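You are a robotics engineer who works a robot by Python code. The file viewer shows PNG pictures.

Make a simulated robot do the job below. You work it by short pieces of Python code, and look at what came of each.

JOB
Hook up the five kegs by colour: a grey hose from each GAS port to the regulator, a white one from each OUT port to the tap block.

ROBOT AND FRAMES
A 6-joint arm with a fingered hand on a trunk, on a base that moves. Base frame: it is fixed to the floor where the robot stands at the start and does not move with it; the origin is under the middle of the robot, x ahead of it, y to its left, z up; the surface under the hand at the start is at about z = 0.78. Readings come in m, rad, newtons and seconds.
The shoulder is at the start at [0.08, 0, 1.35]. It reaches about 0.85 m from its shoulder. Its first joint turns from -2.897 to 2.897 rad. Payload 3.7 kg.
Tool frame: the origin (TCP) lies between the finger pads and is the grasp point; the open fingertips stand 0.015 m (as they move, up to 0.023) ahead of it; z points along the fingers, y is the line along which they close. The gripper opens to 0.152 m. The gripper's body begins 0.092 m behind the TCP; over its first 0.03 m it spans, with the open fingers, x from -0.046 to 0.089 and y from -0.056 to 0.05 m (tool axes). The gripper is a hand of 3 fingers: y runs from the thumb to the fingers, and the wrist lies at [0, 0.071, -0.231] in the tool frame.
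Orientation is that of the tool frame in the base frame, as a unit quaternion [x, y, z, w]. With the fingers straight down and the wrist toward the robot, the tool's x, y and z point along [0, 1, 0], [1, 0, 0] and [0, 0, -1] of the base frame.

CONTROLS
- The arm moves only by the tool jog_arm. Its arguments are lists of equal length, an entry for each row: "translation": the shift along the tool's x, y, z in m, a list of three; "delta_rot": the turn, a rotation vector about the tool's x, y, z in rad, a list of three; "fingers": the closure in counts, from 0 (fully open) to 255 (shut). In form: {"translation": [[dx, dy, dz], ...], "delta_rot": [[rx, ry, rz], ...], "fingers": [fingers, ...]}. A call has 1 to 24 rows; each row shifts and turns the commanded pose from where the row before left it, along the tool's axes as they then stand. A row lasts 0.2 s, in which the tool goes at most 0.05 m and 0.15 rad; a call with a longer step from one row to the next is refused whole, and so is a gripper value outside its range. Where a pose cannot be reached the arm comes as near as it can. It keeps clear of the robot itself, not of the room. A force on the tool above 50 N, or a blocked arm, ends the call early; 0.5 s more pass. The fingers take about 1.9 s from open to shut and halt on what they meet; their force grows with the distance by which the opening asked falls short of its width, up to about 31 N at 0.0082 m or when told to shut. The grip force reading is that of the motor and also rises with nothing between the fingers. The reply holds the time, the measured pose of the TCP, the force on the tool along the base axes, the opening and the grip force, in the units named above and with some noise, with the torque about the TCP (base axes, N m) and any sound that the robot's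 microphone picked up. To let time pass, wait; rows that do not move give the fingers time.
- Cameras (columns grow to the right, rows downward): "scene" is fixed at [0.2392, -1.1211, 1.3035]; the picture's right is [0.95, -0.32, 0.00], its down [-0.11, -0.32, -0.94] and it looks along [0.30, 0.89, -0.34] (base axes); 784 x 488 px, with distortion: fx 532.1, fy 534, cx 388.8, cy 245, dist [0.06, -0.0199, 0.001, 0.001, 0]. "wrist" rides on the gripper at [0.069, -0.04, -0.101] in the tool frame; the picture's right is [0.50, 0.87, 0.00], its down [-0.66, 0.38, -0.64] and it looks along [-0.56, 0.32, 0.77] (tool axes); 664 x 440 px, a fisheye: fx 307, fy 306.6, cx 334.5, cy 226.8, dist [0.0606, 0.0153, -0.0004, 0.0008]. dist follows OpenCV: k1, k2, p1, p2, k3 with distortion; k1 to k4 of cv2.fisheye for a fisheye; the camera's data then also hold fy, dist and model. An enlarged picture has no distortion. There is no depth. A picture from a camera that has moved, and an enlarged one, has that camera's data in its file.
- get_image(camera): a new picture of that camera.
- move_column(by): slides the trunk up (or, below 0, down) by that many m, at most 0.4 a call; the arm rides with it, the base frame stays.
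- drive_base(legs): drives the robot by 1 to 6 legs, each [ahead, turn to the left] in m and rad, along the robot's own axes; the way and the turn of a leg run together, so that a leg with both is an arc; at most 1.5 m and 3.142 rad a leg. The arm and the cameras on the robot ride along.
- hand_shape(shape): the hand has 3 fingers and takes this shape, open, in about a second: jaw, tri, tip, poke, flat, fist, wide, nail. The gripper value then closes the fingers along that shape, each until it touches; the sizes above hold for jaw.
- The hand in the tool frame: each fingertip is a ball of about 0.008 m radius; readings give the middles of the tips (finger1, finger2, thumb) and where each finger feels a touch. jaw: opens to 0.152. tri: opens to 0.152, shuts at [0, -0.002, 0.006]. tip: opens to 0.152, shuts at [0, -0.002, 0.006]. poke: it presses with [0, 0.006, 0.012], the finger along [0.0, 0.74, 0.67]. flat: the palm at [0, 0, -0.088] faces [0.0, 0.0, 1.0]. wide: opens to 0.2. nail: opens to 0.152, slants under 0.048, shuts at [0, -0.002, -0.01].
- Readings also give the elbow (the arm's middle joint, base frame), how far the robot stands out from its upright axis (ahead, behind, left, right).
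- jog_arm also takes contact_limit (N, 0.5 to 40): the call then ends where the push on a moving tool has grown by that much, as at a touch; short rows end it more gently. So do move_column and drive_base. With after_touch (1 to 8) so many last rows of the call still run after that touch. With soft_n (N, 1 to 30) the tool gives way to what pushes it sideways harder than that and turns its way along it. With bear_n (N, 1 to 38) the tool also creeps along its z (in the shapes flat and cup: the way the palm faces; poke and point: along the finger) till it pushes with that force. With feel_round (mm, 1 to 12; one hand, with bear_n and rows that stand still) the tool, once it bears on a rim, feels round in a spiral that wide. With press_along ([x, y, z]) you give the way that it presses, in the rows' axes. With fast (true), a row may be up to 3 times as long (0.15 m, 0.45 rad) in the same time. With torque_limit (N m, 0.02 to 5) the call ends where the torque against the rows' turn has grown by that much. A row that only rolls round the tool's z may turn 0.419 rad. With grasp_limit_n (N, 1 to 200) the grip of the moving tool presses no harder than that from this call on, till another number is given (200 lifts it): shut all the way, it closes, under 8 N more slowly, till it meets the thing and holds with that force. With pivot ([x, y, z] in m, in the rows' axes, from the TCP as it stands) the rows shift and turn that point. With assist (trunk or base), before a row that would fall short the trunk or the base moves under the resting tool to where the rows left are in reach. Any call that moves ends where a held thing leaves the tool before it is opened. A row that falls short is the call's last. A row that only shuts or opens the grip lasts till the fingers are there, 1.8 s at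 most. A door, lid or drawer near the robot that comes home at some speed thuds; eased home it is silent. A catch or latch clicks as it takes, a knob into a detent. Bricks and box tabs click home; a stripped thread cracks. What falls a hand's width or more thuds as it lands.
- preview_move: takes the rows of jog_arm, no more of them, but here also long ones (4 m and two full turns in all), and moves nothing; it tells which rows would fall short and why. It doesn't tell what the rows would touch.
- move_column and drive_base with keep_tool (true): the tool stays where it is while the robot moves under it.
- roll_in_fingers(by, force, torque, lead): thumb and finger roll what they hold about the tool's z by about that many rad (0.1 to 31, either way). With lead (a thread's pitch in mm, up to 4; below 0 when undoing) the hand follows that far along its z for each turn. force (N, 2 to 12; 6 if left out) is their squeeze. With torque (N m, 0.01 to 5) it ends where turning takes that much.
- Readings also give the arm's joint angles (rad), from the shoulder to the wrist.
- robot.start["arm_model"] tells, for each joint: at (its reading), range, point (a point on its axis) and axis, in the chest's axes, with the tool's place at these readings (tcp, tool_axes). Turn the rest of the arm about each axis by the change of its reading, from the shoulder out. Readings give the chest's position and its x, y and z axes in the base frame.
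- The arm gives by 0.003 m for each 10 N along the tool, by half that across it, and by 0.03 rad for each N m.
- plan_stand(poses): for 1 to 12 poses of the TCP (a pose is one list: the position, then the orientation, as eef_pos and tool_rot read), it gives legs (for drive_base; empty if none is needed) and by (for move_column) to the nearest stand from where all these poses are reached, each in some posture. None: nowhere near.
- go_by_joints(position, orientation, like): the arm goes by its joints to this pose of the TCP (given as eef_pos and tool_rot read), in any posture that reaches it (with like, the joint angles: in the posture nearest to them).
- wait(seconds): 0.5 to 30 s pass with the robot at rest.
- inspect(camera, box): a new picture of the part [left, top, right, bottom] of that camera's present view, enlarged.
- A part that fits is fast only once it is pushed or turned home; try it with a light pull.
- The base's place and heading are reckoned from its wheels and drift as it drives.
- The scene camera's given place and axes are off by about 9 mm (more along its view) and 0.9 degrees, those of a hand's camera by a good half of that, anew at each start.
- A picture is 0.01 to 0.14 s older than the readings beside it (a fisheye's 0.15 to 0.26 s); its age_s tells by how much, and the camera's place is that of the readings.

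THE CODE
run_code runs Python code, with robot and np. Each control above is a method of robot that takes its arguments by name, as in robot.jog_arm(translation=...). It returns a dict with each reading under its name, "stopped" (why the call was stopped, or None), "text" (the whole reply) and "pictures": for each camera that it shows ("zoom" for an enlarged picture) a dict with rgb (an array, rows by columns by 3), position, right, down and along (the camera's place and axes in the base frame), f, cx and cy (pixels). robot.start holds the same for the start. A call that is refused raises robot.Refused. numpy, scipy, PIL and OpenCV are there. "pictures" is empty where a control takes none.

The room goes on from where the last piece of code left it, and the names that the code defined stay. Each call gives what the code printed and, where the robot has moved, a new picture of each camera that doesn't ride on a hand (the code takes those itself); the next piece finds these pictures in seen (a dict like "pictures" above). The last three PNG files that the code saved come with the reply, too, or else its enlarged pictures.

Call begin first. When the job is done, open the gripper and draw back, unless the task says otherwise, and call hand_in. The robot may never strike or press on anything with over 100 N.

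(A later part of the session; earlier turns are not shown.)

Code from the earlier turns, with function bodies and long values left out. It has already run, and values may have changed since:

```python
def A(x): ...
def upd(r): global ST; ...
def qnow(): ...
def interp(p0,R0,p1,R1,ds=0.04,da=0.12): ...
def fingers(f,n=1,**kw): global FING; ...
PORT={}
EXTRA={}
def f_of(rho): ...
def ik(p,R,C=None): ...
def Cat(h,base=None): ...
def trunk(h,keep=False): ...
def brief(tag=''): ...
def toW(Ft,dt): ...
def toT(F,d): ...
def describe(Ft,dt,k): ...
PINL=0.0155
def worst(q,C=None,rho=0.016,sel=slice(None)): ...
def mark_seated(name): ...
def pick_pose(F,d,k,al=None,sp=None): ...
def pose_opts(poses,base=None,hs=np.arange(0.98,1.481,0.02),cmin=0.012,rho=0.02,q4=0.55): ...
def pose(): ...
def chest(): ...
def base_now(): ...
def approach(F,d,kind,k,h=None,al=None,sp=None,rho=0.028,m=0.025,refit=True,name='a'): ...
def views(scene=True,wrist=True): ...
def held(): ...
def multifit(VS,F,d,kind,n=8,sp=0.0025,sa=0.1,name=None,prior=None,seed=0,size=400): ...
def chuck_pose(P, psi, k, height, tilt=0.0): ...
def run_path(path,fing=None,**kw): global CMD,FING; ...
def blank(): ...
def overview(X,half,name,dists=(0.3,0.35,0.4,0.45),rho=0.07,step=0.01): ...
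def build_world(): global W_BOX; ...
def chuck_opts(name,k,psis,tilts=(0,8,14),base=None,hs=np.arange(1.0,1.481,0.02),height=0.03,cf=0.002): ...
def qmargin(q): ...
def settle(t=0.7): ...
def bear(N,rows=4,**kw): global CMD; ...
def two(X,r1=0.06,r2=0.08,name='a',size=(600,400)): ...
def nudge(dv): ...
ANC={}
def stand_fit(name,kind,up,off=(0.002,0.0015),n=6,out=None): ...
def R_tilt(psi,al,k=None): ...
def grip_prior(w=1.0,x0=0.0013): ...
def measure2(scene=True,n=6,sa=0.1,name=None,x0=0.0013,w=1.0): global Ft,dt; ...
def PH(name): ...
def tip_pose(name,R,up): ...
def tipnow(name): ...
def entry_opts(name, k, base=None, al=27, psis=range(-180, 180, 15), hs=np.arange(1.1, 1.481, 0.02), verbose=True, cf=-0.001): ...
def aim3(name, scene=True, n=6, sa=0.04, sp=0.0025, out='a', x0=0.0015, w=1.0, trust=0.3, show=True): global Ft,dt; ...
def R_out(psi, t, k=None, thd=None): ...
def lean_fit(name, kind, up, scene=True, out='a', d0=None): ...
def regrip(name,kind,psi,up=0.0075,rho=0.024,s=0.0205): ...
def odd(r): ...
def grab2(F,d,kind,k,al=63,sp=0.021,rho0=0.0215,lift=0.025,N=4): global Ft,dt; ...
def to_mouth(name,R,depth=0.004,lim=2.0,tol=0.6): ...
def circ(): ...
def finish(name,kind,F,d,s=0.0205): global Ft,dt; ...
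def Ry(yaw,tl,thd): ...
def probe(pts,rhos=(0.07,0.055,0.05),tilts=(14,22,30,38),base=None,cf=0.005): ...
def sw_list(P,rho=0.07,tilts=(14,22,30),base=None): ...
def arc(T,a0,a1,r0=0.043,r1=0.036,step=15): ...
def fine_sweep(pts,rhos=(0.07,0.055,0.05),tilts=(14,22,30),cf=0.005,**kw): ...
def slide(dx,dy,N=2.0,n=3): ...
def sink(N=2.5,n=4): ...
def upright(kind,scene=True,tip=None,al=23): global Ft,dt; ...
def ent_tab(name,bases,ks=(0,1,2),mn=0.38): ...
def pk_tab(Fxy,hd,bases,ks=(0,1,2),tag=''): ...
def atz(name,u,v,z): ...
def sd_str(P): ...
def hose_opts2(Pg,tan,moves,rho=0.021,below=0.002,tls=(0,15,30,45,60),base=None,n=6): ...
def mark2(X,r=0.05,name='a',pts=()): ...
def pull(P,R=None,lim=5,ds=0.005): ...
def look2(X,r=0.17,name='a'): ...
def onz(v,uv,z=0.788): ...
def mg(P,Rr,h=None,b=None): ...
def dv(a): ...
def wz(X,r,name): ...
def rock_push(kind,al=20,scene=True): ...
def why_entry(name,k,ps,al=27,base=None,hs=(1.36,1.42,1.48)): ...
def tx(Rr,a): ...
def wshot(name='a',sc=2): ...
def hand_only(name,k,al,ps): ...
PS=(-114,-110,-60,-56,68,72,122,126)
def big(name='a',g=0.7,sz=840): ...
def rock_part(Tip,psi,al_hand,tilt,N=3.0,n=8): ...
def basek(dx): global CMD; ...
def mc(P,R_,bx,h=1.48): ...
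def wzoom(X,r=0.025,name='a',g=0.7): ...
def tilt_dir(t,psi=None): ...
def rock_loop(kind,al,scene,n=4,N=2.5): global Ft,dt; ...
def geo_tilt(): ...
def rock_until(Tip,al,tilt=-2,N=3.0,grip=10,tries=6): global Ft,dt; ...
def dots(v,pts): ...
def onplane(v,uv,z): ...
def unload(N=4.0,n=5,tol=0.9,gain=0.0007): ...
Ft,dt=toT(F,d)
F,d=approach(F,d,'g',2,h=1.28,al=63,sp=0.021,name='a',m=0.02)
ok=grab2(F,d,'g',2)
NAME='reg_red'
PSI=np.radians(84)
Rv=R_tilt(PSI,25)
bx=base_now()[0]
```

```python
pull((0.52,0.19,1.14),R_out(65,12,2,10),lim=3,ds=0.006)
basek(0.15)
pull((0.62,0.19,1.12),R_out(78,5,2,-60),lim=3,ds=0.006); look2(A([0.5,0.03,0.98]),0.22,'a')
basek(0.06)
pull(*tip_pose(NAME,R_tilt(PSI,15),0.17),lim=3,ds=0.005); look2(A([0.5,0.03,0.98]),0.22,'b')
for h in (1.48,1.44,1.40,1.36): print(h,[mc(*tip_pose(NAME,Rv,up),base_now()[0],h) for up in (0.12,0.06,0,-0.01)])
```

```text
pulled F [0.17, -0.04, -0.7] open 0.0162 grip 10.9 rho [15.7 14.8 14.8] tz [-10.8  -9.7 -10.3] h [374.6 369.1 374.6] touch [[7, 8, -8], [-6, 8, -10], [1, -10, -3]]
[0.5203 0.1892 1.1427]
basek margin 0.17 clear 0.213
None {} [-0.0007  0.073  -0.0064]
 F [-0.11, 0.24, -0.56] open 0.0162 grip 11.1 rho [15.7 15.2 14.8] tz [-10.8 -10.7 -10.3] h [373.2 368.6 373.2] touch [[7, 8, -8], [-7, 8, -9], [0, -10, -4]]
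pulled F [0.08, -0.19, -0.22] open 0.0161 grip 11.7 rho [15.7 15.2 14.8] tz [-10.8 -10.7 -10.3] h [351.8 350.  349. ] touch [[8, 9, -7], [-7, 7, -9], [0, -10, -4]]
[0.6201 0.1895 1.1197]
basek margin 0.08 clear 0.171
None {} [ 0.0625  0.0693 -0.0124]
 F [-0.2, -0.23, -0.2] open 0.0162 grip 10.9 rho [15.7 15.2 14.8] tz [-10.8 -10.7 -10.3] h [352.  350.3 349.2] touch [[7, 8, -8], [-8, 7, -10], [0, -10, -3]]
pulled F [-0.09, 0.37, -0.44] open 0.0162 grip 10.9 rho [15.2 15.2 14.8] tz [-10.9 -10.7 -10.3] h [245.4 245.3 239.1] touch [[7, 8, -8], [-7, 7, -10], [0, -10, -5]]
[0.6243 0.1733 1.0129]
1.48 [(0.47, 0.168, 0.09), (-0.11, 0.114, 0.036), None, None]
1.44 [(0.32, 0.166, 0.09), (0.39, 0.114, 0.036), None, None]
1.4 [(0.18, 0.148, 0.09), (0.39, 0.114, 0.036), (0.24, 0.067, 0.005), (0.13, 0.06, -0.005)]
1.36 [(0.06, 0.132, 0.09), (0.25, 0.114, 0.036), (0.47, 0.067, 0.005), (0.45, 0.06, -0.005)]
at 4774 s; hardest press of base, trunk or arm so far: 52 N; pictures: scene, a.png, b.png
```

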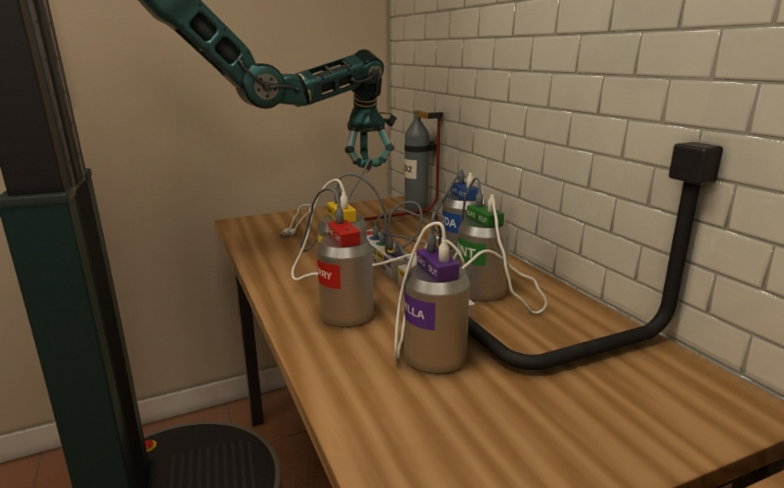

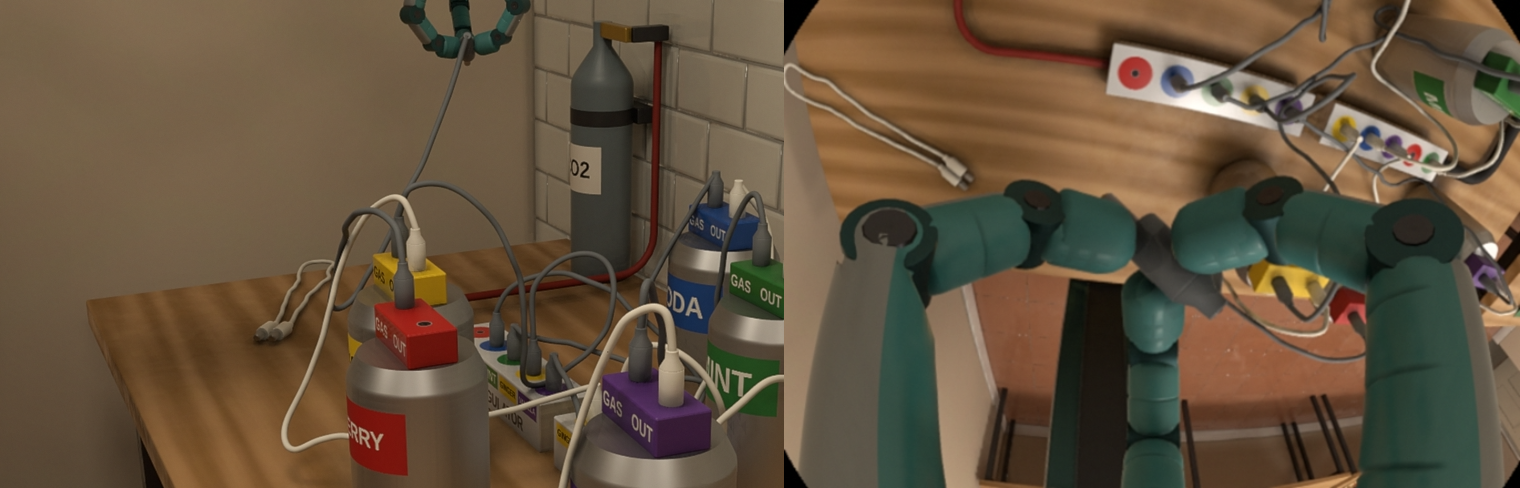

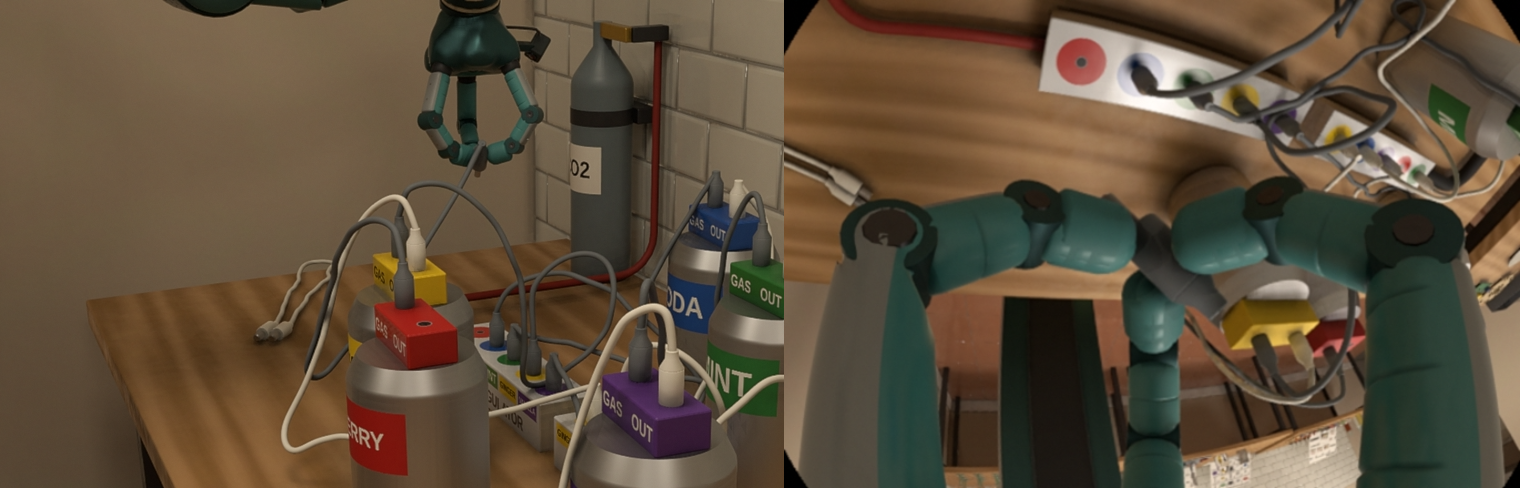

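```python
pull(*tip_pose(NAME,Rv,0.17),lim=3,ds=0.005)
r=upd(robot.move_column(by=float(1.37-chest()[0][2]),contact_limit=3)); CMD=None; print(r['stopped'],odd(r)); settle(0.6); brief()
VS=measure2(scene=True,sa=0.06,name='b')
pull(*tip_pose(NAME,Rv,0.035),lim=3,ds=0.003)
e=aim3(NAME,scene=False,x0=0.001,w=1.0,sa=0.02,out='a'); look2(PORT[NAME]+[0,0,0.05],0.1,'c')
```

```text
pulled F [0.17, -0.22, -0.25] open 0.0162 grip 10.6 rho [15.2 15.2 14.8] tz [-10.9 -10.7 -10.3] h [248.6 248.6 238.6] touch [[7, 8, -8], [-6, 7, -10], [0, -9, -4]]
[0.6251 0.1757 1.0155]
None {}
 F [0.24, 0.14, -0.23] open 0.0159 grip 11.1 rho [15.2 15.2 14.8] tz [-10.9 -10.7 -10.3] h [141.4 141.6 131.5] touch [[7, 7, -8], [-8, 7, -9], [0, -10, -4]]
  fit 156 tip [ -0.3 -17.6  10.8] [-0.0119 -0.7855  0.6188] [(92, 94, 189), (71, 86, 144)] [[0.9, -1.6]]
  fit 154 tip [ -0.2 -17.6  10.9] [-0.011  -0.7849  0.6196] [(92, 95, 189), (69, 88, 144)] [[1.0, -1.6]]
alpha 51.8 side -0.7  sp 17.9  axis offset from pinch (u,v,z) mm [-0.8 -0.   1. ]
pulled F [0.24, -0.25, 0.04] open 0.0159 grip 10.4 rho [15.2 15.2 14.8] tz [-10.9 -10.7 -10.3] h [115.7 115.5 105.5] touch [[7, 8, -8], [-8, 7, -9], [0, -9, -4]]
[0.6241 0.178  0.8825]
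alpha 55.1 side 1.3  sp 17.7  axis offset from pinch (u,v,z) mm [-0.8  0.5  1.2]
   [(84, 84, 191)] [] fresh  hole [-0.8  0.3  0. ] tip-hole [ 1.4  0.8 35.5] tilt 30.0
at 4788 s; hardest press of base, trunk or arm so far: 52 N; pictures: scene, b.png, a.png, c.png
```

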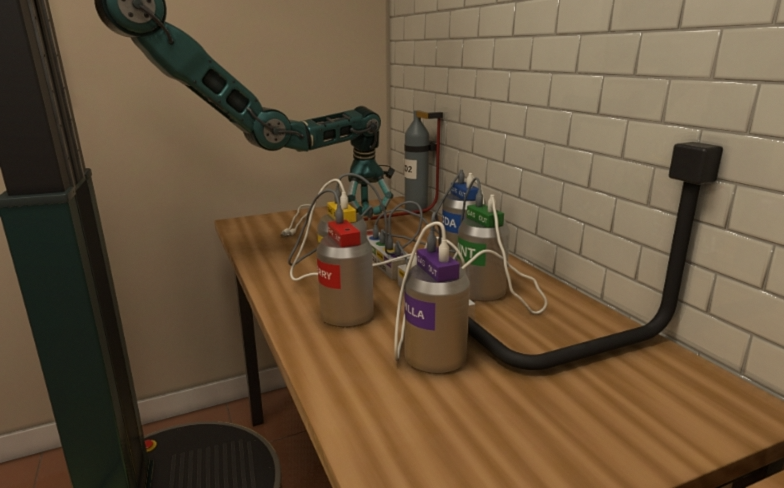

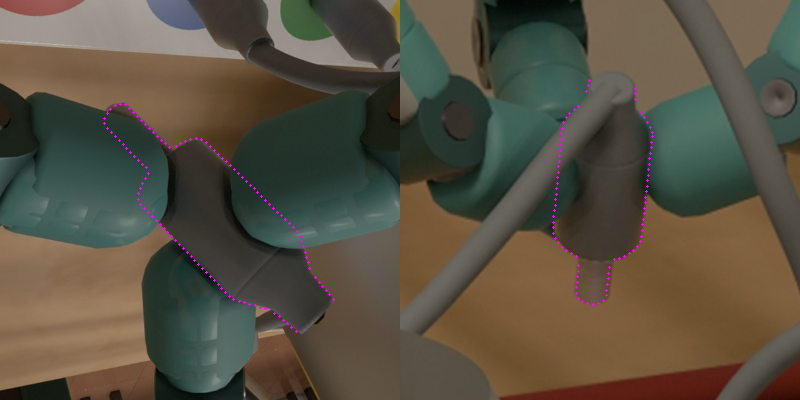

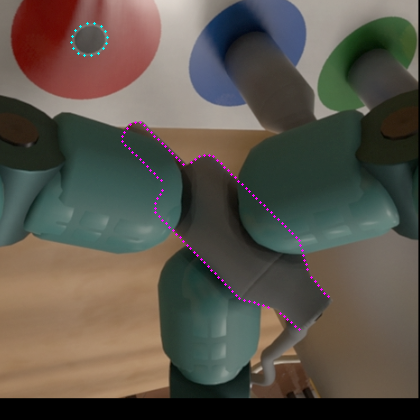

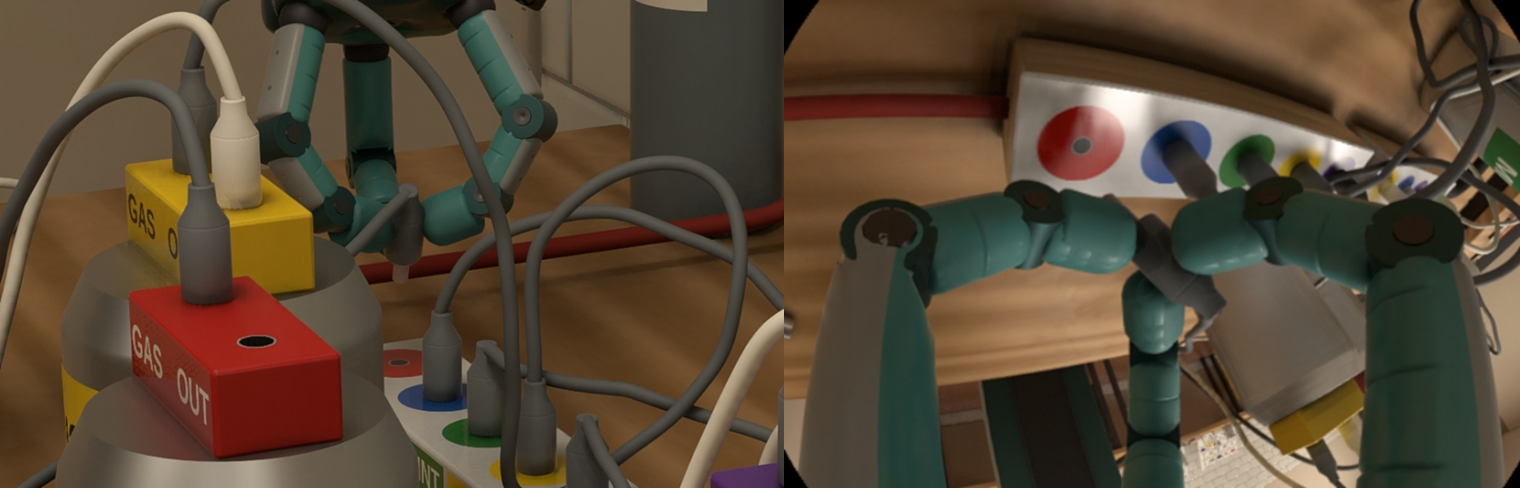

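```python
Ft,dt=multifit(views(scene=True),Ft,dt,'g',n=4,sa=0.04,prior=grip_prior(1.0,0.001)); describe(Ft,dt,2)
g=tip_pose(NAME,Rv,0.013); r=run_path(interp(*pose(),*g,0.003),contact_limit=3); brief()
e=aim3(NAME,scene=True,x0=0.001,w=0.7,sa=0.03,out='b')
ANC[NAME,'w'][:2]+=0.0005*A([np.cos(PSI),np.sin(PSI)])
to_mouth(NAME,Rv); e=sink(); brief()
two(PORT[NAME]+[0,0,0.004],0.025,0.022); big('a',0.6,400)
```

```text
fit 145 tip [  0.6 -17.7  10.2] [-0.0072 -0.7963  0.6049] [(90, 105, 191), (59, 93, 142)] [[0.8, -1.1]]
  fit 144 tip [  0.6 -17.7  10.3] [-0.007  -0.7963  0.6049] [(89, 104, 191), (59, 92, 142)] [[0.8, -1.1]]
alpha 52.8 side -0.4  sp 17.6  axis offset from pinch (u,v,z) mm [-0.8  0.7  1. ]
 F [-0.5, -0.3, 0.6] open 0.016 grip 10.9 rho [15.2 15.2 14.8] tz [-10.9 -10.7 -10.3] h [94.6 94.4 84.4] touch [[7, 7, -7], [-7, 7, -8], [0, -10, -4]]
   scene pre-shift [-0.6  0.1 -0.2]
alpha 52.6 side -0.5  sp 19.0  axis offset from pinch (u,v,z) mm [-0.8  0.1  1. ]
   [(84, 87, 189), (61, 86, 141)] [[-0.2, -1.1]] fresh tri gap 0.6 hole [-1.  -0.8 -0.8] tip-hole [-0.1  1.2 13.5] tilt 27.4
above [-0.1  0.6  4.4] 4
mouth [-0.5  0.2 -2.5]
 F [-0.34, -0.54, -0.04] open 0.016 grip 11.0 rho [15.2 15.2 14.8] tz [-10.9 -10.7 -10.3] h [78.4 78.6 68.5] touch [[7, 7, -8], [-7, 9, -10], [1, -10, -4]]
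sink [-0.1  0.9 -3.9] [-0.15, -0.46, 1.89]
 F [-0.15, -0.46, 1.89] open 0.0165 grip 11.1 rho [15.7 15.2 14.2] tz [-11.5 -10.7 -12.4] h [77.5 77.2 69.2] touch [[7, 8, -10], [-7, 7, -10], [1, -9, -5]]
at 4802 s; hardest press of base, trunk or arm so far: 52 N; pictures: scene, b.png, a.png
```

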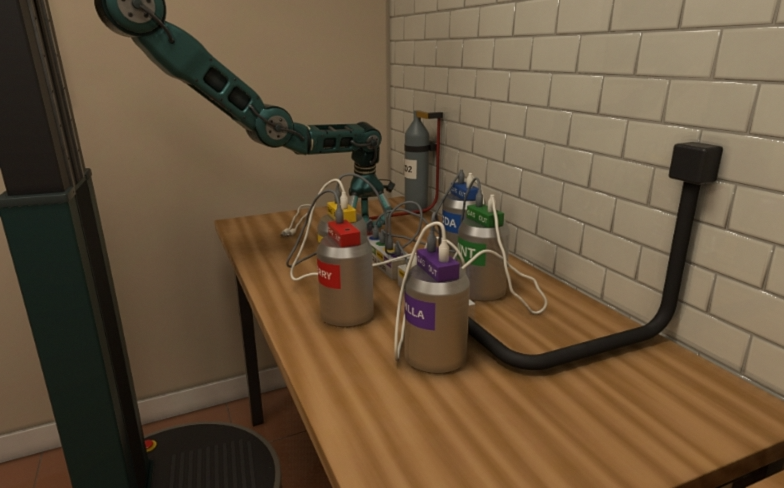

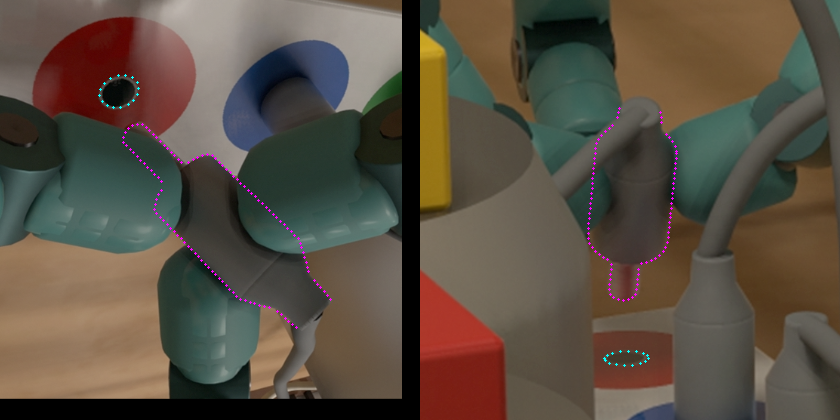

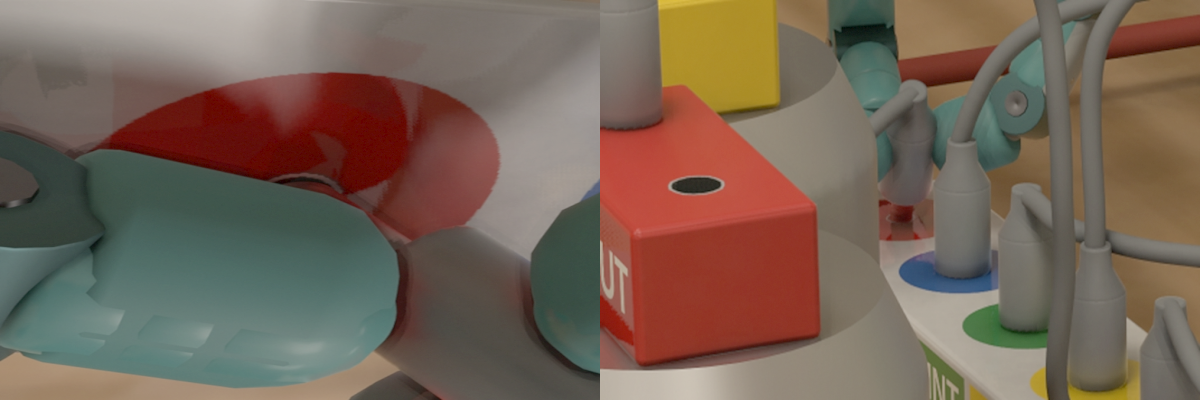

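```python
F,d=toW(Ft,dt); Tip=F+PINL*d; Tip[:2]=(Tip[:2]*2+PH(NAME)[:2])/3
rock_until(Tip,21,tilt=12,N=2.5,grip=7,tries=4); bear(2.5,3); brief()
F,d=lean_fit(NAME,'g',0.011,scene=False,d0=geo_tilt(),out='b'); Ft,dt=toT(F,d); describe(Ft,dt,2)
dep=(PINL-(F[2]-PH(NAME)[2])/-d[2])*1000
if held() and dep>1.5:
    rock_until(F+PINL*d,19,tilt=0,N=3.0,grip=7,tries=4); bear(3,3); brief()
    F,d=lean_fit(NAME,'g',0.011,scene=False,d0=geo_tilt(),out='a'); Ft,dt=toT(F,d); describe(Ft,dt,2)
```

```text
stopped in row 7: the held thing left the tool; the commanded pose is now the measured one {'stopped in row 7': 'the held thing left the tool; the commanded pose is now the measured one'}
 F [0.0, -0.1, 1.0] open 0.0157 grip 6.5 rho [16.5 15.2 13.1] tz [-11.  -10.7 -11.6] h [78.3 78.1 70.8] touch [[7, 6, -9], [-7, 8, -9], None]
None {}
 F [-0.9, -1.0, 1.2] open 0.0156 grip 7.0 rho [16.5 15.  13.1] tz [-11.  -10.3 -11.6] h [77.1 76.5 70. ] touch [[7, 7, -7], [-7, 7, -7], None]
 F [-0.18, -1.43, 1.84] open 0.0157 grip 6.8 rho [16.5 15.  13.1] tz [-11.  -10.3 -11.6] h [76.9 76.2 69.7] touch [[7, 8, -8], [-7, 7, -7], None]
lean fit: face [-0.8 -2.1 12.2] d [ 0.059  0.132 -0.989] tilt 8.3 depth 3.2 [(106, 119, 179)]
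alpha 29.3 side 2.6  sp 14.5  axis offset from pinch (u,v,z) mm [-0.5 -1.9  0.4]
None {}
 F [-0.6, -1.6, 1.2] open 0.0157 grip 7.0 rho [16.5 15.8 13.1] tz [-11.   -9.  -11.6] h [76.  74.2 69.7] touch [[7, 9, -8], [-8, 8, -6], None]
 F [-1.3, -1.3, 2.15] open 0.0157 grip 7.1 rho [16.5 15.8 13.1] tz [-11.   -9.  -11.6] h [75.8 74.  69.5] touch [[7, 8, -9], [-8, 8, -6], None]
lean fit: face [ 0.2  0.2 10.8] d [-0.008 -0.023 -1.   ] tilt 1.4 depth 4.7 [(88, 100, 162)]
alpha 17.7 side -0.3  sp 14.2  axis offset from pinch (u,v,z) mm [ 0.8 -1.2 -0.3]
at 4812 s; hardest press of base, trunk or arm so far: 52 N; pictures: scene, b.png, a.png
```

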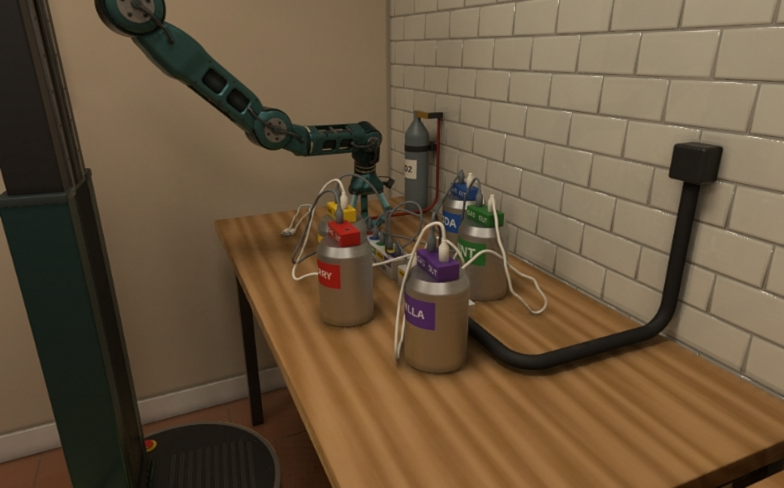

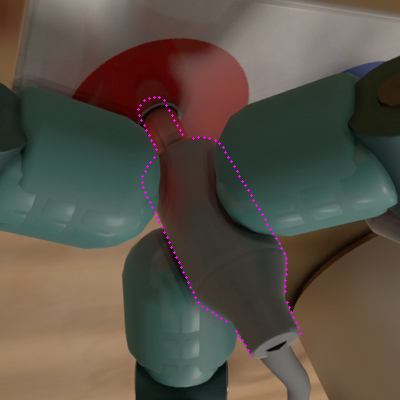

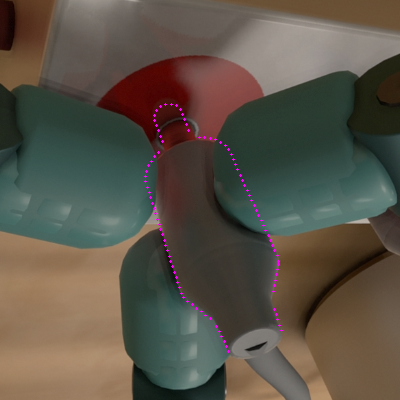

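```python
fingers(255,1,grasp_limit_n=12); bear(4,4); unload(4.0,n=3,tol=1.0); bear(6,5); brief(); print(tipnow(NAME))
if tipnow(NAME)[2]>-8: bear(7,5); brief(); print(tipnow(NAME))
F,d=lean_fit(NAME,'g',float(np.clip(PINL+tipnow(NAME)[2]/1000,0.005,0.012)),scene=False,out='b'); Ft,dt=toT(F,d); describe(Ft,dt,2)
for psi in (78,84,92):
    c=chuck_pose(PH(NAME),np.radians(psi),2,0.007+0.0205); q=ik(*c); q2=ik(c[0]-[0,0,0.012],c[1]); print(psi,q.round(2),round(qmargin(q),2),None if q2 is None else round(qmargin(q2),2),worst(q,None,0.024))
```

```text
unload [-0.5, -1.4, 3.07] [626.8 191.4 841.2]
unload [-0.24, -1.08, 3.42] [626.6 190.  841.6]
unload [0.03, -0.83, 3.06] [625.6 189.2 839.4]
 F [0.09, -0.99, 3.81] open 0.0158 grip 11.9 rho [14.9 15.7 10. ] tz [-12.2 -11.2 -14.4] h [71.7 71.1 68.2] touch [[7, 7, -9], [-7, 7, -7], None]
[-1.8643 -3.6825 -9.6497]
lean fit: face [ 0.3 -0.7  7.6] d [-0.001  0.014 -1.   ] tilt 0.8 depth 7.9 [(87, 89, 168)]
alpha 19.8 side -0.2  sp 14.0  axis offset from pinch (u,v,z) mm [ 2.2  1.1 -0.8]
78 [-0.12  0.56  1.06  0.67 -1.41  1.85] 0.54 0.58 (1, 40, 0.0131)
84 [-0.11  0.59  1.    0.69 -1.46  1.75] 0.49 0.53 (1, 40, 0.0167)
92 [-0.11  0.63  0.92  0.7  -1.52  1.61] 0.43 0.47 (0, 3, 0.0186)
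at 4823 s; hardest press of base, trunk or arm so far: 52 N; pictures: scene, b.png
```

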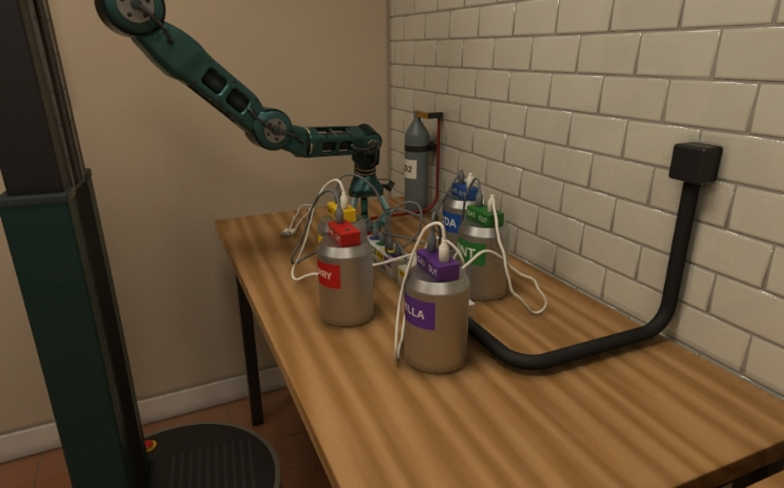

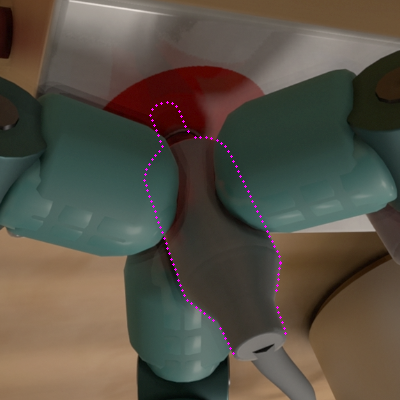

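```python
bear(7,4); brief()
PSI=np.radians(82)
regrip(NAME,'g',PSI,0.007); F,d=stand_fit(NAME,'g',0.007,ANC[NAME,'w'][:2],out='b'); print((F-PH(NAME))*1000,d)
```

```text
F [-0.72, -1.74, 5.74] open 0.0159 grip 12.0 rho [14.9 15.  10. ] tz [-12.2 -11.4 -14.4] h [69.4 68.6 65.9] touch [[7, 7, -7], [-8, 7, -7], None]
open F [-0.38, -0.34, 0.22] open 0.0309 grip 0.0 rho [24.4 23.6 25.2] tz [-10.5  -9.1 -10.4] h [72.8 70.9 60.3] touch []
chuck pose (1, 40, 0.0155) 0.5
upright F [-0.15, -0.2, 0.15] open 0.0309 grip 0.0 rho [24.4 23.6 25.2] tz [-10.5  -9.1 -10.4] h [77.4 76.1 77.6] touch []
  fit 120 tip [624.1 188.3 822.1] [-0.0316  0.004  -0.9995] [(120, 125, 131)] []
  fit 118 tip [624.2 188.3 822.1] [-0.0303  0.0049 -0.9995] [(118, 123, 129)] []
standing [-1.5 -1.3  7. ] [-0.032  0.004 -0.999]
[-0.5982 -0.9786  7.7991] [-0.0316  0.004  -0.9995]
at 4833 s; hardest press of base, trunk or arm so far: 52 N; pictures: scene, a.png, b.png
```

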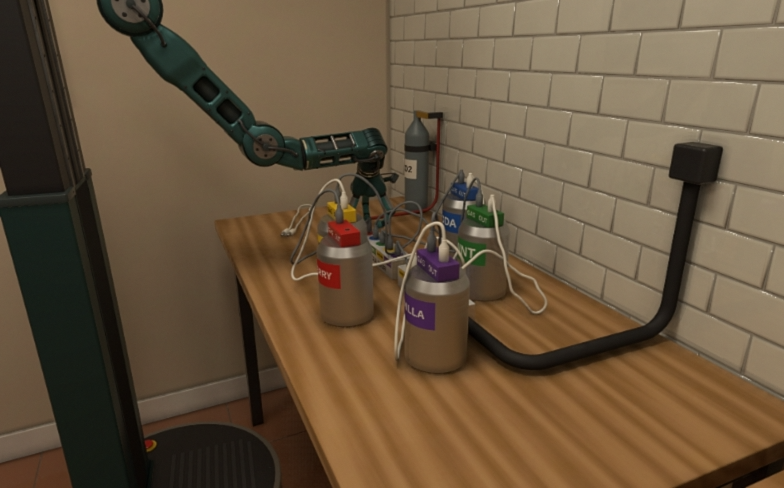

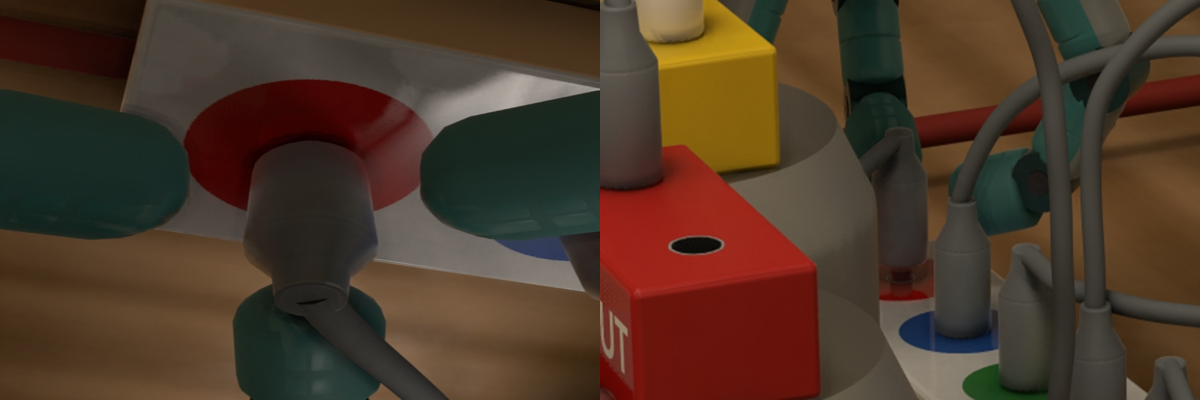

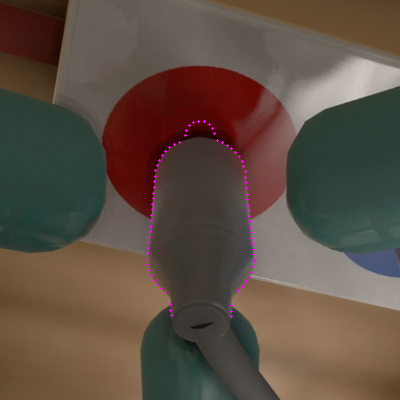

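```python
F=F-[0,0,0.0015]
sn=finish(NAME,'g',F,d); print(sn)
if sn:
    nudge([0,0,0.0015]); fingers(f_of(0.026),2,grasp_limit_n=5); settle(0.5); brief('open'); mark_seated(NAME)
two(PORT[NAME]+[0,0,0.02],0.05,0.05)
```

```text
chuck F [-0.17, -0.25, 0.04] open 0.0106 grip 4.0 rho [13.6 13.2 14.2] tz [-9.2 -9.8 -9.8] h [76.2 76.9 77. ] touch [[7, 3, -9], [-8, 1, -10], [0, -9, -10]]
chuck F [0.14, -0.44, 0.65] open 0.01 grip 10.2 rho [13.6 12.2 14.2] tz [-9.2 -9.5 -9.8] h [76.1 76.5 76.9] touch [[8, 2, -6], [-6, 2, -8], [0, -8, -10]]
centre off [ 0.9 -0.9] [ 0.14 -0.44]
6N tip xy [-1.5 -1.8] depth 10.3 tilt 0.2 F [-0.77, -1.29, 4.84] grip 30.7 0.0098 []
12N tip xy [-1.3 -2.5] depth 12.9 tilt 0.3 F [-0.95, -1.97, 10.04] grip 31.0 0.0096 []
21N tip xy [-2.1 -0.5] depth 17.2 tilt 0.6 F [-2.73, -2.31, 17.13] grip 31.0 0.0105 ['heard: snap']
    {'heard': 'snap'} None
pressed F [-2.73, -2.31, 17.13] open 0.0105 grip 31.0 rho [13.6 12.9 14.2] tz [-10.2 -11.4  -9.8] h [70.  71.1 69.8] touch [[8, 2, -5], [-7, 1, -4], [2, -8, -5]]
eased tip xy [-1.9 -2.8] depth 15.8 tilt 0.1 F [-0.78, -1.19, 5.93] grip 31.1 0.0094 []
SNAP
True
open F [0.5, -0.42, 0.32] open 0.0348 grip 0.0 rho [26.4 26.4 25.2] tz [-10.1  -9.6 -10.2] h [71.  70.7 71.5] touch []
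at 4846 s; hardest press of base, trunk or arm so far: 52 N; pictures: scene, a.png
```

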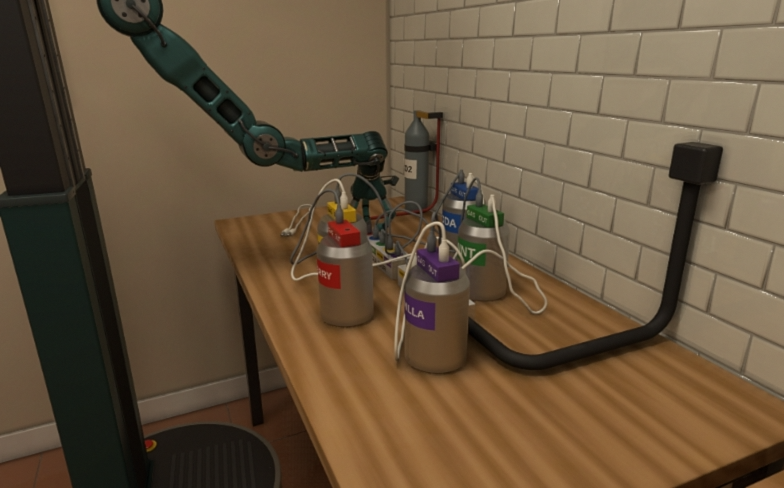

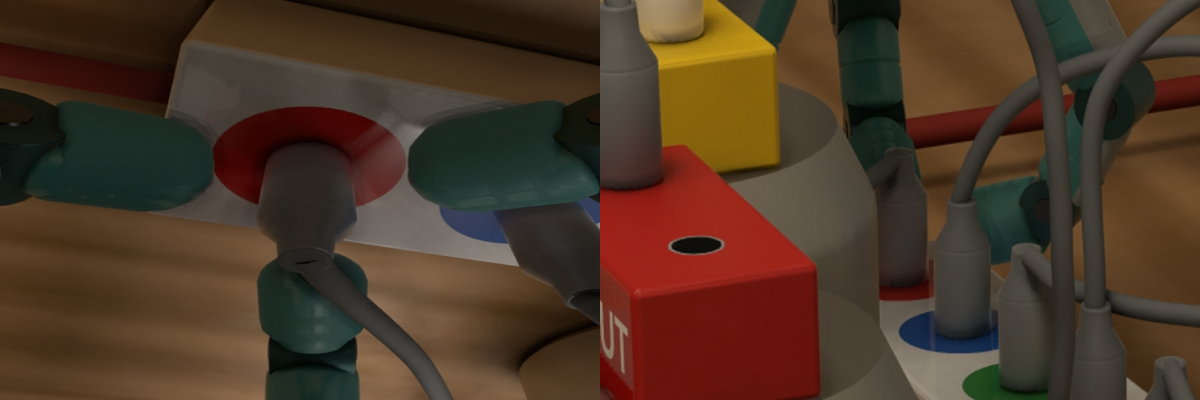

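```python
p,R=pose(); r=run_path(interp(p,R,p+[0,0.003,0.02],R,0.003),contact_limit=3); brief('up')
p,R=pose(); r=run_path(interp(p,R,p+[0,0.02,0.06],R,0.004),contact_limit=3); brief('up'); wshot('b',1.3)
trunk(1.48); p,R=pose(); pull(p+[-0.02,0.03,0.05],tx(R,15),lim=3,ds=0.01)
EXTRA['g3b']=(A([0.435,-0.10,1.04]),A([0.41,0.04,0.86]),0.004); EXTRA['g3c']=(A([0.41,0.04,0.86]),A([0.626,0.19,0.865]),0.004); build_world()
b=overview((0.46,0.28),0.26,'a',dists=(0.4,0.45,0.5),step=0.02); look2(A([0.48,0.03,0.92]),0.25,'c')
```

```text
up F [0.4, -0.2, 0.4] open 0.0348 grip 0.0 rho [26.4 26.4 25.2] tz [-10.1  -9.6 -10.2] h [89.7 89.4 90.2] touch []
up F [-0.3, 0.0, 0.1] open 0.0348 grip 0.0 rho [26.4 26.4 25.2] tz [-10.1  -9.6 -10.2] h [149.5 149.1 150.1] touch []
pulled F [0.32, -0.2, 0.04] open 0.0348 grip 0.1 rho [26.4 26.4 25.2] tz [-10.1  -9.6 -10.2] h [312.6 300.5 308.7] touch []
[0.6037 0.2425 1.0776]
at 4861 s; hardest press of base, trunk or arm so far: 52 N; pictures: scene, b.png, a.png, c.png
```

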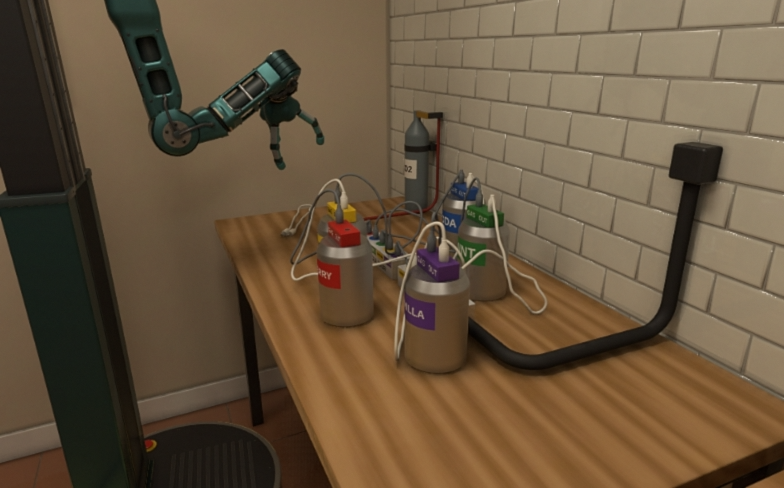

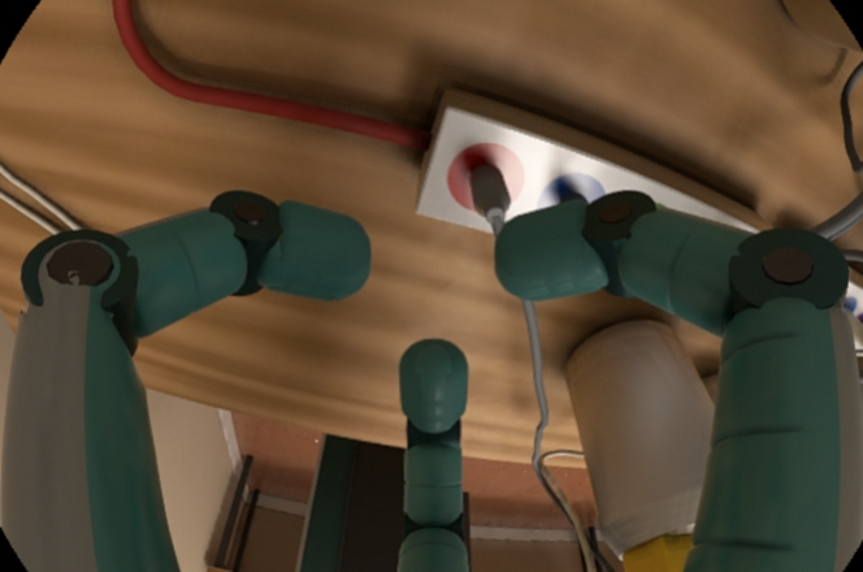

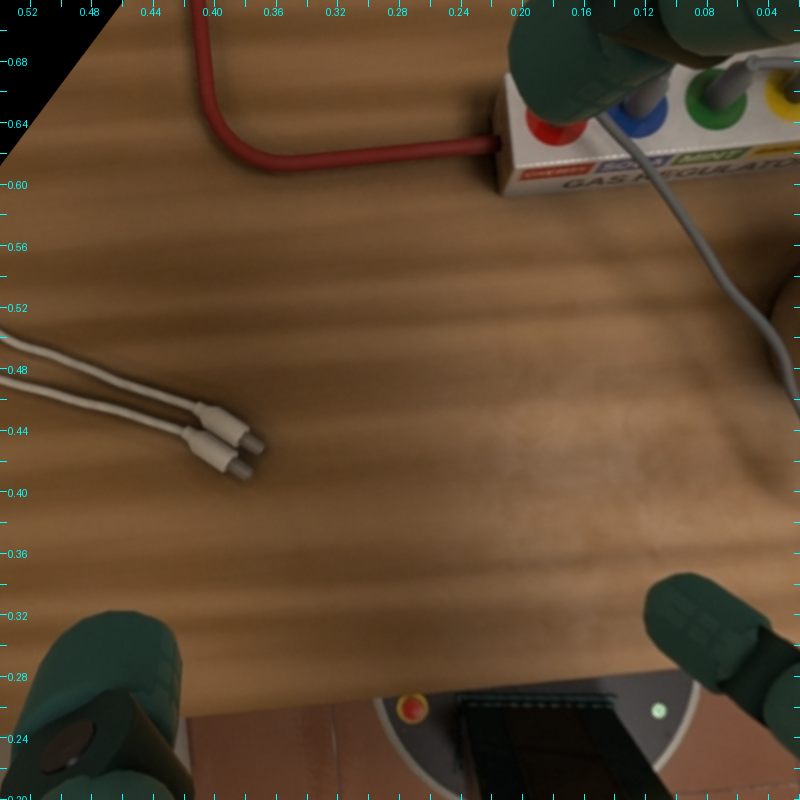

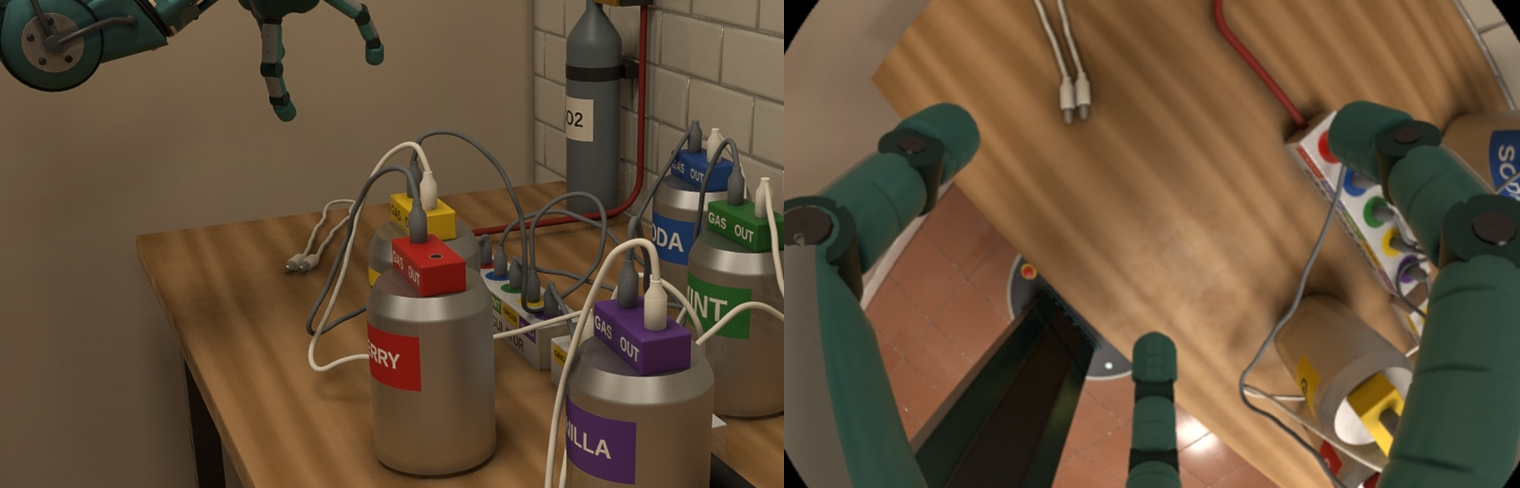

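```python
for hd in (-120,-95,-75,-55):
    Fh=A([0.455,0.41,0.788])+0.0365*dv(hd); s=[]
    for k in (2,0):
        g=pick_pose(Fh,dv(hd),k,63,0.021)
        for b in ((-0.08,0.07,0),(0.0,0.07,0),(0.06,0.07,0),(0.13,0.07,0),(0.0,0.2,0)):
            o=pose_opts([g,(g[0]+[0,0,0.05],g[1])],b,np.arange(1.08,1.481,0.04))
            if o and max(o)[0]>0.3: s.append('k%d %s h%.2f m%.2f q6 %.1f'%(k,b[:2],max(o)[1],max(o)[2],ik(*g,Cat(max(o)[1],b))[5]))
    print(hd,' | '.join(s))
for b in ((-0.14,0.073,0),(-0.07,0.073,0),(0.0,0.073,0)):
    for k in (2,0):
        o=entry_opts('out_red',k,b,al=28,psis=range(-180,180,8),verbose=False,hs=np.arange(1.2,1.481,0.04)); print('out_red',b,k,[(x[1],x[0],x[5][5]) for x in o if x[0]>0.35])
        print('    chuck',[(x[1],x[0]) for x in chuck_opts('out_red',k,range(-180,180,8),tilts=(0,),base=b) if x[0]>0.3])
P=PORT['out_red']; EXTRA['tmp1']=(P+[0,0,0.006],P+[0,0,0.034],0.008); EXTRA['tmp2']=(P+[0,0,0.034],P+[-0.035,0,0.075],0.004); build_world()
for b in [(x,y,0) for y in (0.07,-0.06,-0.2,-0.28) for x in (0.14,0.19,0.235)]:
    row=[]
    for k in (0,2):
        o=entry_opts('tap_red',k,b,al=26,psis=PS,verbose=False,hs=np.arange(1.2,1.481,0.02)); o=[x for x in o if x[0]>0.25]
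        if o: row.append('k%d:'%k+','.join('%d(%.2f q6 %.1f)'%(x[1],x[0],x[5][5]) for x in o))
        c=[(x[1],x[0]) for x in chuck_opts('tap_red',k,(-114,126),tilts=(0,),base=b,cf=0.0) if x[0]>0.15]; row.append('chuck%d %s'%(k,c))
    print(b[:2],' '.join(row))
EXTRA.pop('tmp1'); EXTRA.pop('tmp2'); build_world(); blank()
```

```text
-120 k0 (-0.08, 0.07) h1.08 m0.11 q6 -2.6 | k0 (0.0, 0.07) h1.24 m0.22 q6 -2.4 | k0 (0.06, 0.07) h1.32 m0.21 q6 -2.2 | k0 (0.13, 0.07) h1.36 m0.26 q6 -2.1 | k0 (0.0, 0.2) h1.36 m0.33 q6 -2.5
-95 k0 (0.0, 0.07) h1.32 m0.15 q6 -2.7 | k0 (0.06, 0.07) h1.36 m0.25 q6 -2.6 | k0 (0.13, 0.07) h1.36 m0.32 q6 -2.5 | k0 (0.0, 0.2) h1.44 m0.09 q6 -2.7
-75 k0 (-0.08, 0.07) h1.08 m0.07 q6 2.9 | k0 (0.13, 0.07) h1.44 m0.14 q6 -2.6 | k0 (0.0, 0.2) h1.20 m0.16 q6 2.8
-55 k2 (0.0, 0.2) h1.32 m0.14 q6 -1.4 | k0 (-0.08, 0.07) h1.24 m0.32 q6 2.6 | k0 (0.0, 0.07) h1.20 m0.26 q6 2.7 | k0 (0.06, 0.07) h1.20 m0.19 q6 2.8 | k0 (0.13, 0.07) h1.20 m0.08 q6 2.9 | k0 (0.0, 0.2) h1.44 m0.40 q6 2.5
out_red (-0.14, 0.073, 0) 2 []
    chuck [(-108, 0.35), (-100, 0.43), (-92, 0.51), (-84, 0.59), (-76, 0.6), (-68, 0.6), (-60, 0.6), (-52, 0.59), (4, 0.57), (12, 0.58), (20, 0.59), (28, 0.6), (36, 0.57), (44, 0.49), (52, 0.42), (60, 0.34)]
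out_red (-0.14, 0.073, 0) 0 [(-180, 0.594, -2.19), (-116, 0.6, 2.49), (-108, 0.6, 2.53), (-100, 0.509, 2.52), (132, 0.413, -1.23), (140, 0.447, -1.38), (148, 0.488, -1.83), (156, 0.532, -1.55), (164, 0.572, -1.73), (172, 0.587, -1.94)]
    chuck [(-180, 0.6), (-172, 0.59), (-116, 0.57), (-108, 0.58), (-100, 0.59), (-92, 0.6), (-84, 0.57), (-76, 0.49), (-68, 0.42), (-60, 0.34), (132, 0.35), (140, 0.43), (148, 0.51), (156, 0.59), (164, 0.6), (172, 0.6)]
out_red (-0.07, 0.073, 0) 2 [(-116, 0.424, -1.7), (-108, 0.471, -1.83), (-100, 0.516, -1.96), (-92, 0.484, -2.09), (-84, 0.477, -2.24), (-76, 0.513, -2.37), (-68, 0.533, -2.5), (-60, 0.504, -2.63), (-52, 0.471, -2.76), (12, 0.539, 2.48), (20, 0.507, 2.35), (28, 0.47, 2.22), (36, 0.487, 2.07), (44, 0.487, 1.94), (52, 0.426, 1.81), (60, 0.378, 1.64), (68, 0.414, 1.51)]
    chuck [(-116, 0.41), (-108, 0.48), (-100, 0.55), (-92, 0.6), (-84, 0.6), (-76, 0.6), (-68, 0.6), (-60, 0.6), (-52, 0.54), (4, 0.57), (12, 0.58), (20, 0.59), (28, 0.6), (36, 0.6), (44, 0.55), (52, 0.49), (60, 0.43)]
out_red (-0.07, 0.073, 0) 0 [(-180, 0.594, -2.36), (-116, 0.6, 2.38), (-108, 0.6, 2.23), (-100, 0.6, 2.22), (-92, 0.514, 2.19), (-84, 0.399, 2.15), (132, 0.413, -1.3), (140, 0.447, -1.43), (148, 0.488, -1.97), (156, 0.532, -1.73), (164, 0.572, -1.91), (172, 0.587, -2.19)]
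    chuck [(-180, 0.6), (-172, 0.54), (-116, 0.57), (-108, 0.58), (-100, 0.59), (-92, 0.6), (-84, 0.6), (-76, 0.55), (-68, 0.49), (-60, 0.43), (124, 0.41), (132, 0.48), (140, 0.55), (148, 0.6), (156, 0.6), (164, 0.6), (172, 0.6)]
out_red (0.0, 0.073, 0) 2 [(-116, 0.377, -1.79), (-108, 0.415, -1.92), (-100, 0.452, -2.05), (-92, 0.487, -2.18), (-84, 0.518, -2.31), (-76, 0.547, -2.44), (-68, 0.571, -2.57), (-60, 0.53, -2.7), (-52, 0.404, -2.83), (12, 0.541, 2.41), (20, 0.512, 2.28), (28, 0.48, 2.16), (36, 0.438, 2.03), (44, 0.386, 1.9)]
    chuck [(-116, 0.34), (-108, 0.41), (-100, 0.49), (-92, 0.57), (-84, 0.6), (-76, 0.6), (-68, 0.6), (-60, 0.58), (-52, 0.43), (4, 0.57), (12, 0.58), (20, 0.59), (28, 0.56), (36, 0.49), (44, 0.42), (52, 0.35)]
out_red (0.0, 0.073, 0) 0 [(-180, 0.594, -2.54), (-116, 0.6, 2.3), (-108, 0.6, 2.18), (-100, 0.6, 2.05), (-92, 0.482, 1.91), (-84, 0.395, 1.93), (132, 0.413, -1.44), (140, 0.447, -1.56), (148, 0.487, -1.69), (156, 0.532, -1.85), (164, 0.572, -2.04), (172, 0.587, -2.32)]
    chuck [(-180, 0.58), (-172, 0.43), (-116, 0.57), (-108, 0.58), (-100, 0.59), (-92, 0.56), (-84, 0.49), (-76, 0.42), (-68, 0.35), (124, 0.34), (132, 0.41), (140, 0.49), (148, 0.57), (156, 0.6), (164, 0.6), (172, 0.6)]
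(0.14, 0.07) chuck0 [(-114, 0.38)] k2:-114(0.26 q6 -1.8),-110(0.25 q6 -1.8) chuck2 []
(0.19, 0.07) k0:122(0.34 q6 -1.0),126(0.28 q6 -0.9) chuck0 [(-114, 0.45), (126, 0.3)] k2:-114(0.46 q6 -1.8),-110(0.42 q6 -1.9) chuck2 [(-114, 0.3)]
(0.235, 0.07) k0:122(0.36 q6 -0.9),126(0.40 q6 -0.9) chuck0 [(-114, 0.47), (126, 0.44)] k2:-114(0.47 q6 -1.9),-110(0.44 q6 -1.9) chuck2 [(-114, 0.44)]
(0.14, -0.06) k0:122(0.35 q6 -0.8),126(0.41 q6 -0.9) chuck0 [(-114, 0.44), (126, 0.32)] k2:-114(0.43 q6 -1.5),-110(0.40 q6 -1.6),122(0.27 q6 0.7),126(0.26 q6 0.6) chuck2 [(-114, 0.32)]
(0.19, -0.06) k0:122(0.40 q6 -0.8),126(0.41 q6 -0.8) chuck0 [(-114, 0.45), (126, 0.35)] k2:-114(0.47 q6 -1.5),-110(0.44 q6 -1.6),122(0.32 q6 0.7),126(0.31 q6 0.6) chuck2 [(-114, 0.35)]
(0.235, -0.06) k0:122(0.40 q6 -0.8),126(0.41 q6 -0.8) chuck0 [(-114, 0.4), (126, 0.42)] k2:-114(0.47 q6 -1.6),-110(0.44 q6 -1.6) chuck2 [(-114, 0.42)]
(0.14, -0.2) chuck0 [] k2:-114(0.43 q6 -1.2),-110(0.40 q6 -1.3),122(0.35 q6 1.0),126(0.34 q6 0.9) chuck2 []
(0.19, -0.2) chuck0 [] k2:-114(0.46 q6 -1.2),-110(0.44 q6 -1.3),122(0.34 q6 1.0),126(0.33 q6 0.9) chuck2 []
(0.235, -0.2) chuck0 [] k2:-114(0.41 q6 -1.2),-110(0.41 q6 -1.3),122(0.29 q6 1.0),126(0.28 q6 0.9) chuck2 []
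(0.14, -0.28) chuck0 [] k2:-114(0.41 q6 -1.0),-110(0.38 q6 -1.1),122(0.33 q6 1.1),126(0.35 q6 1.1) chuck2 []
(0.19, -0.28) chuck0 [] k2:-114(0.42 q6 -1.0),-110(0.41 q6 -1.1),122(0.40 q6 1.2),126(0.38 q6 1.1) chuck2 []
(0.235, -0.28) chuck0 [] k2:-114(0.36 q6 -1.0),-110(0.35 q6 -1.1),122(0.35 q6 1.2),126(0.33 q6 1.2) chuck2 []
at 4861 s; hardest press of base, trunk or arm so far: 52 N; pictures: a.png
```

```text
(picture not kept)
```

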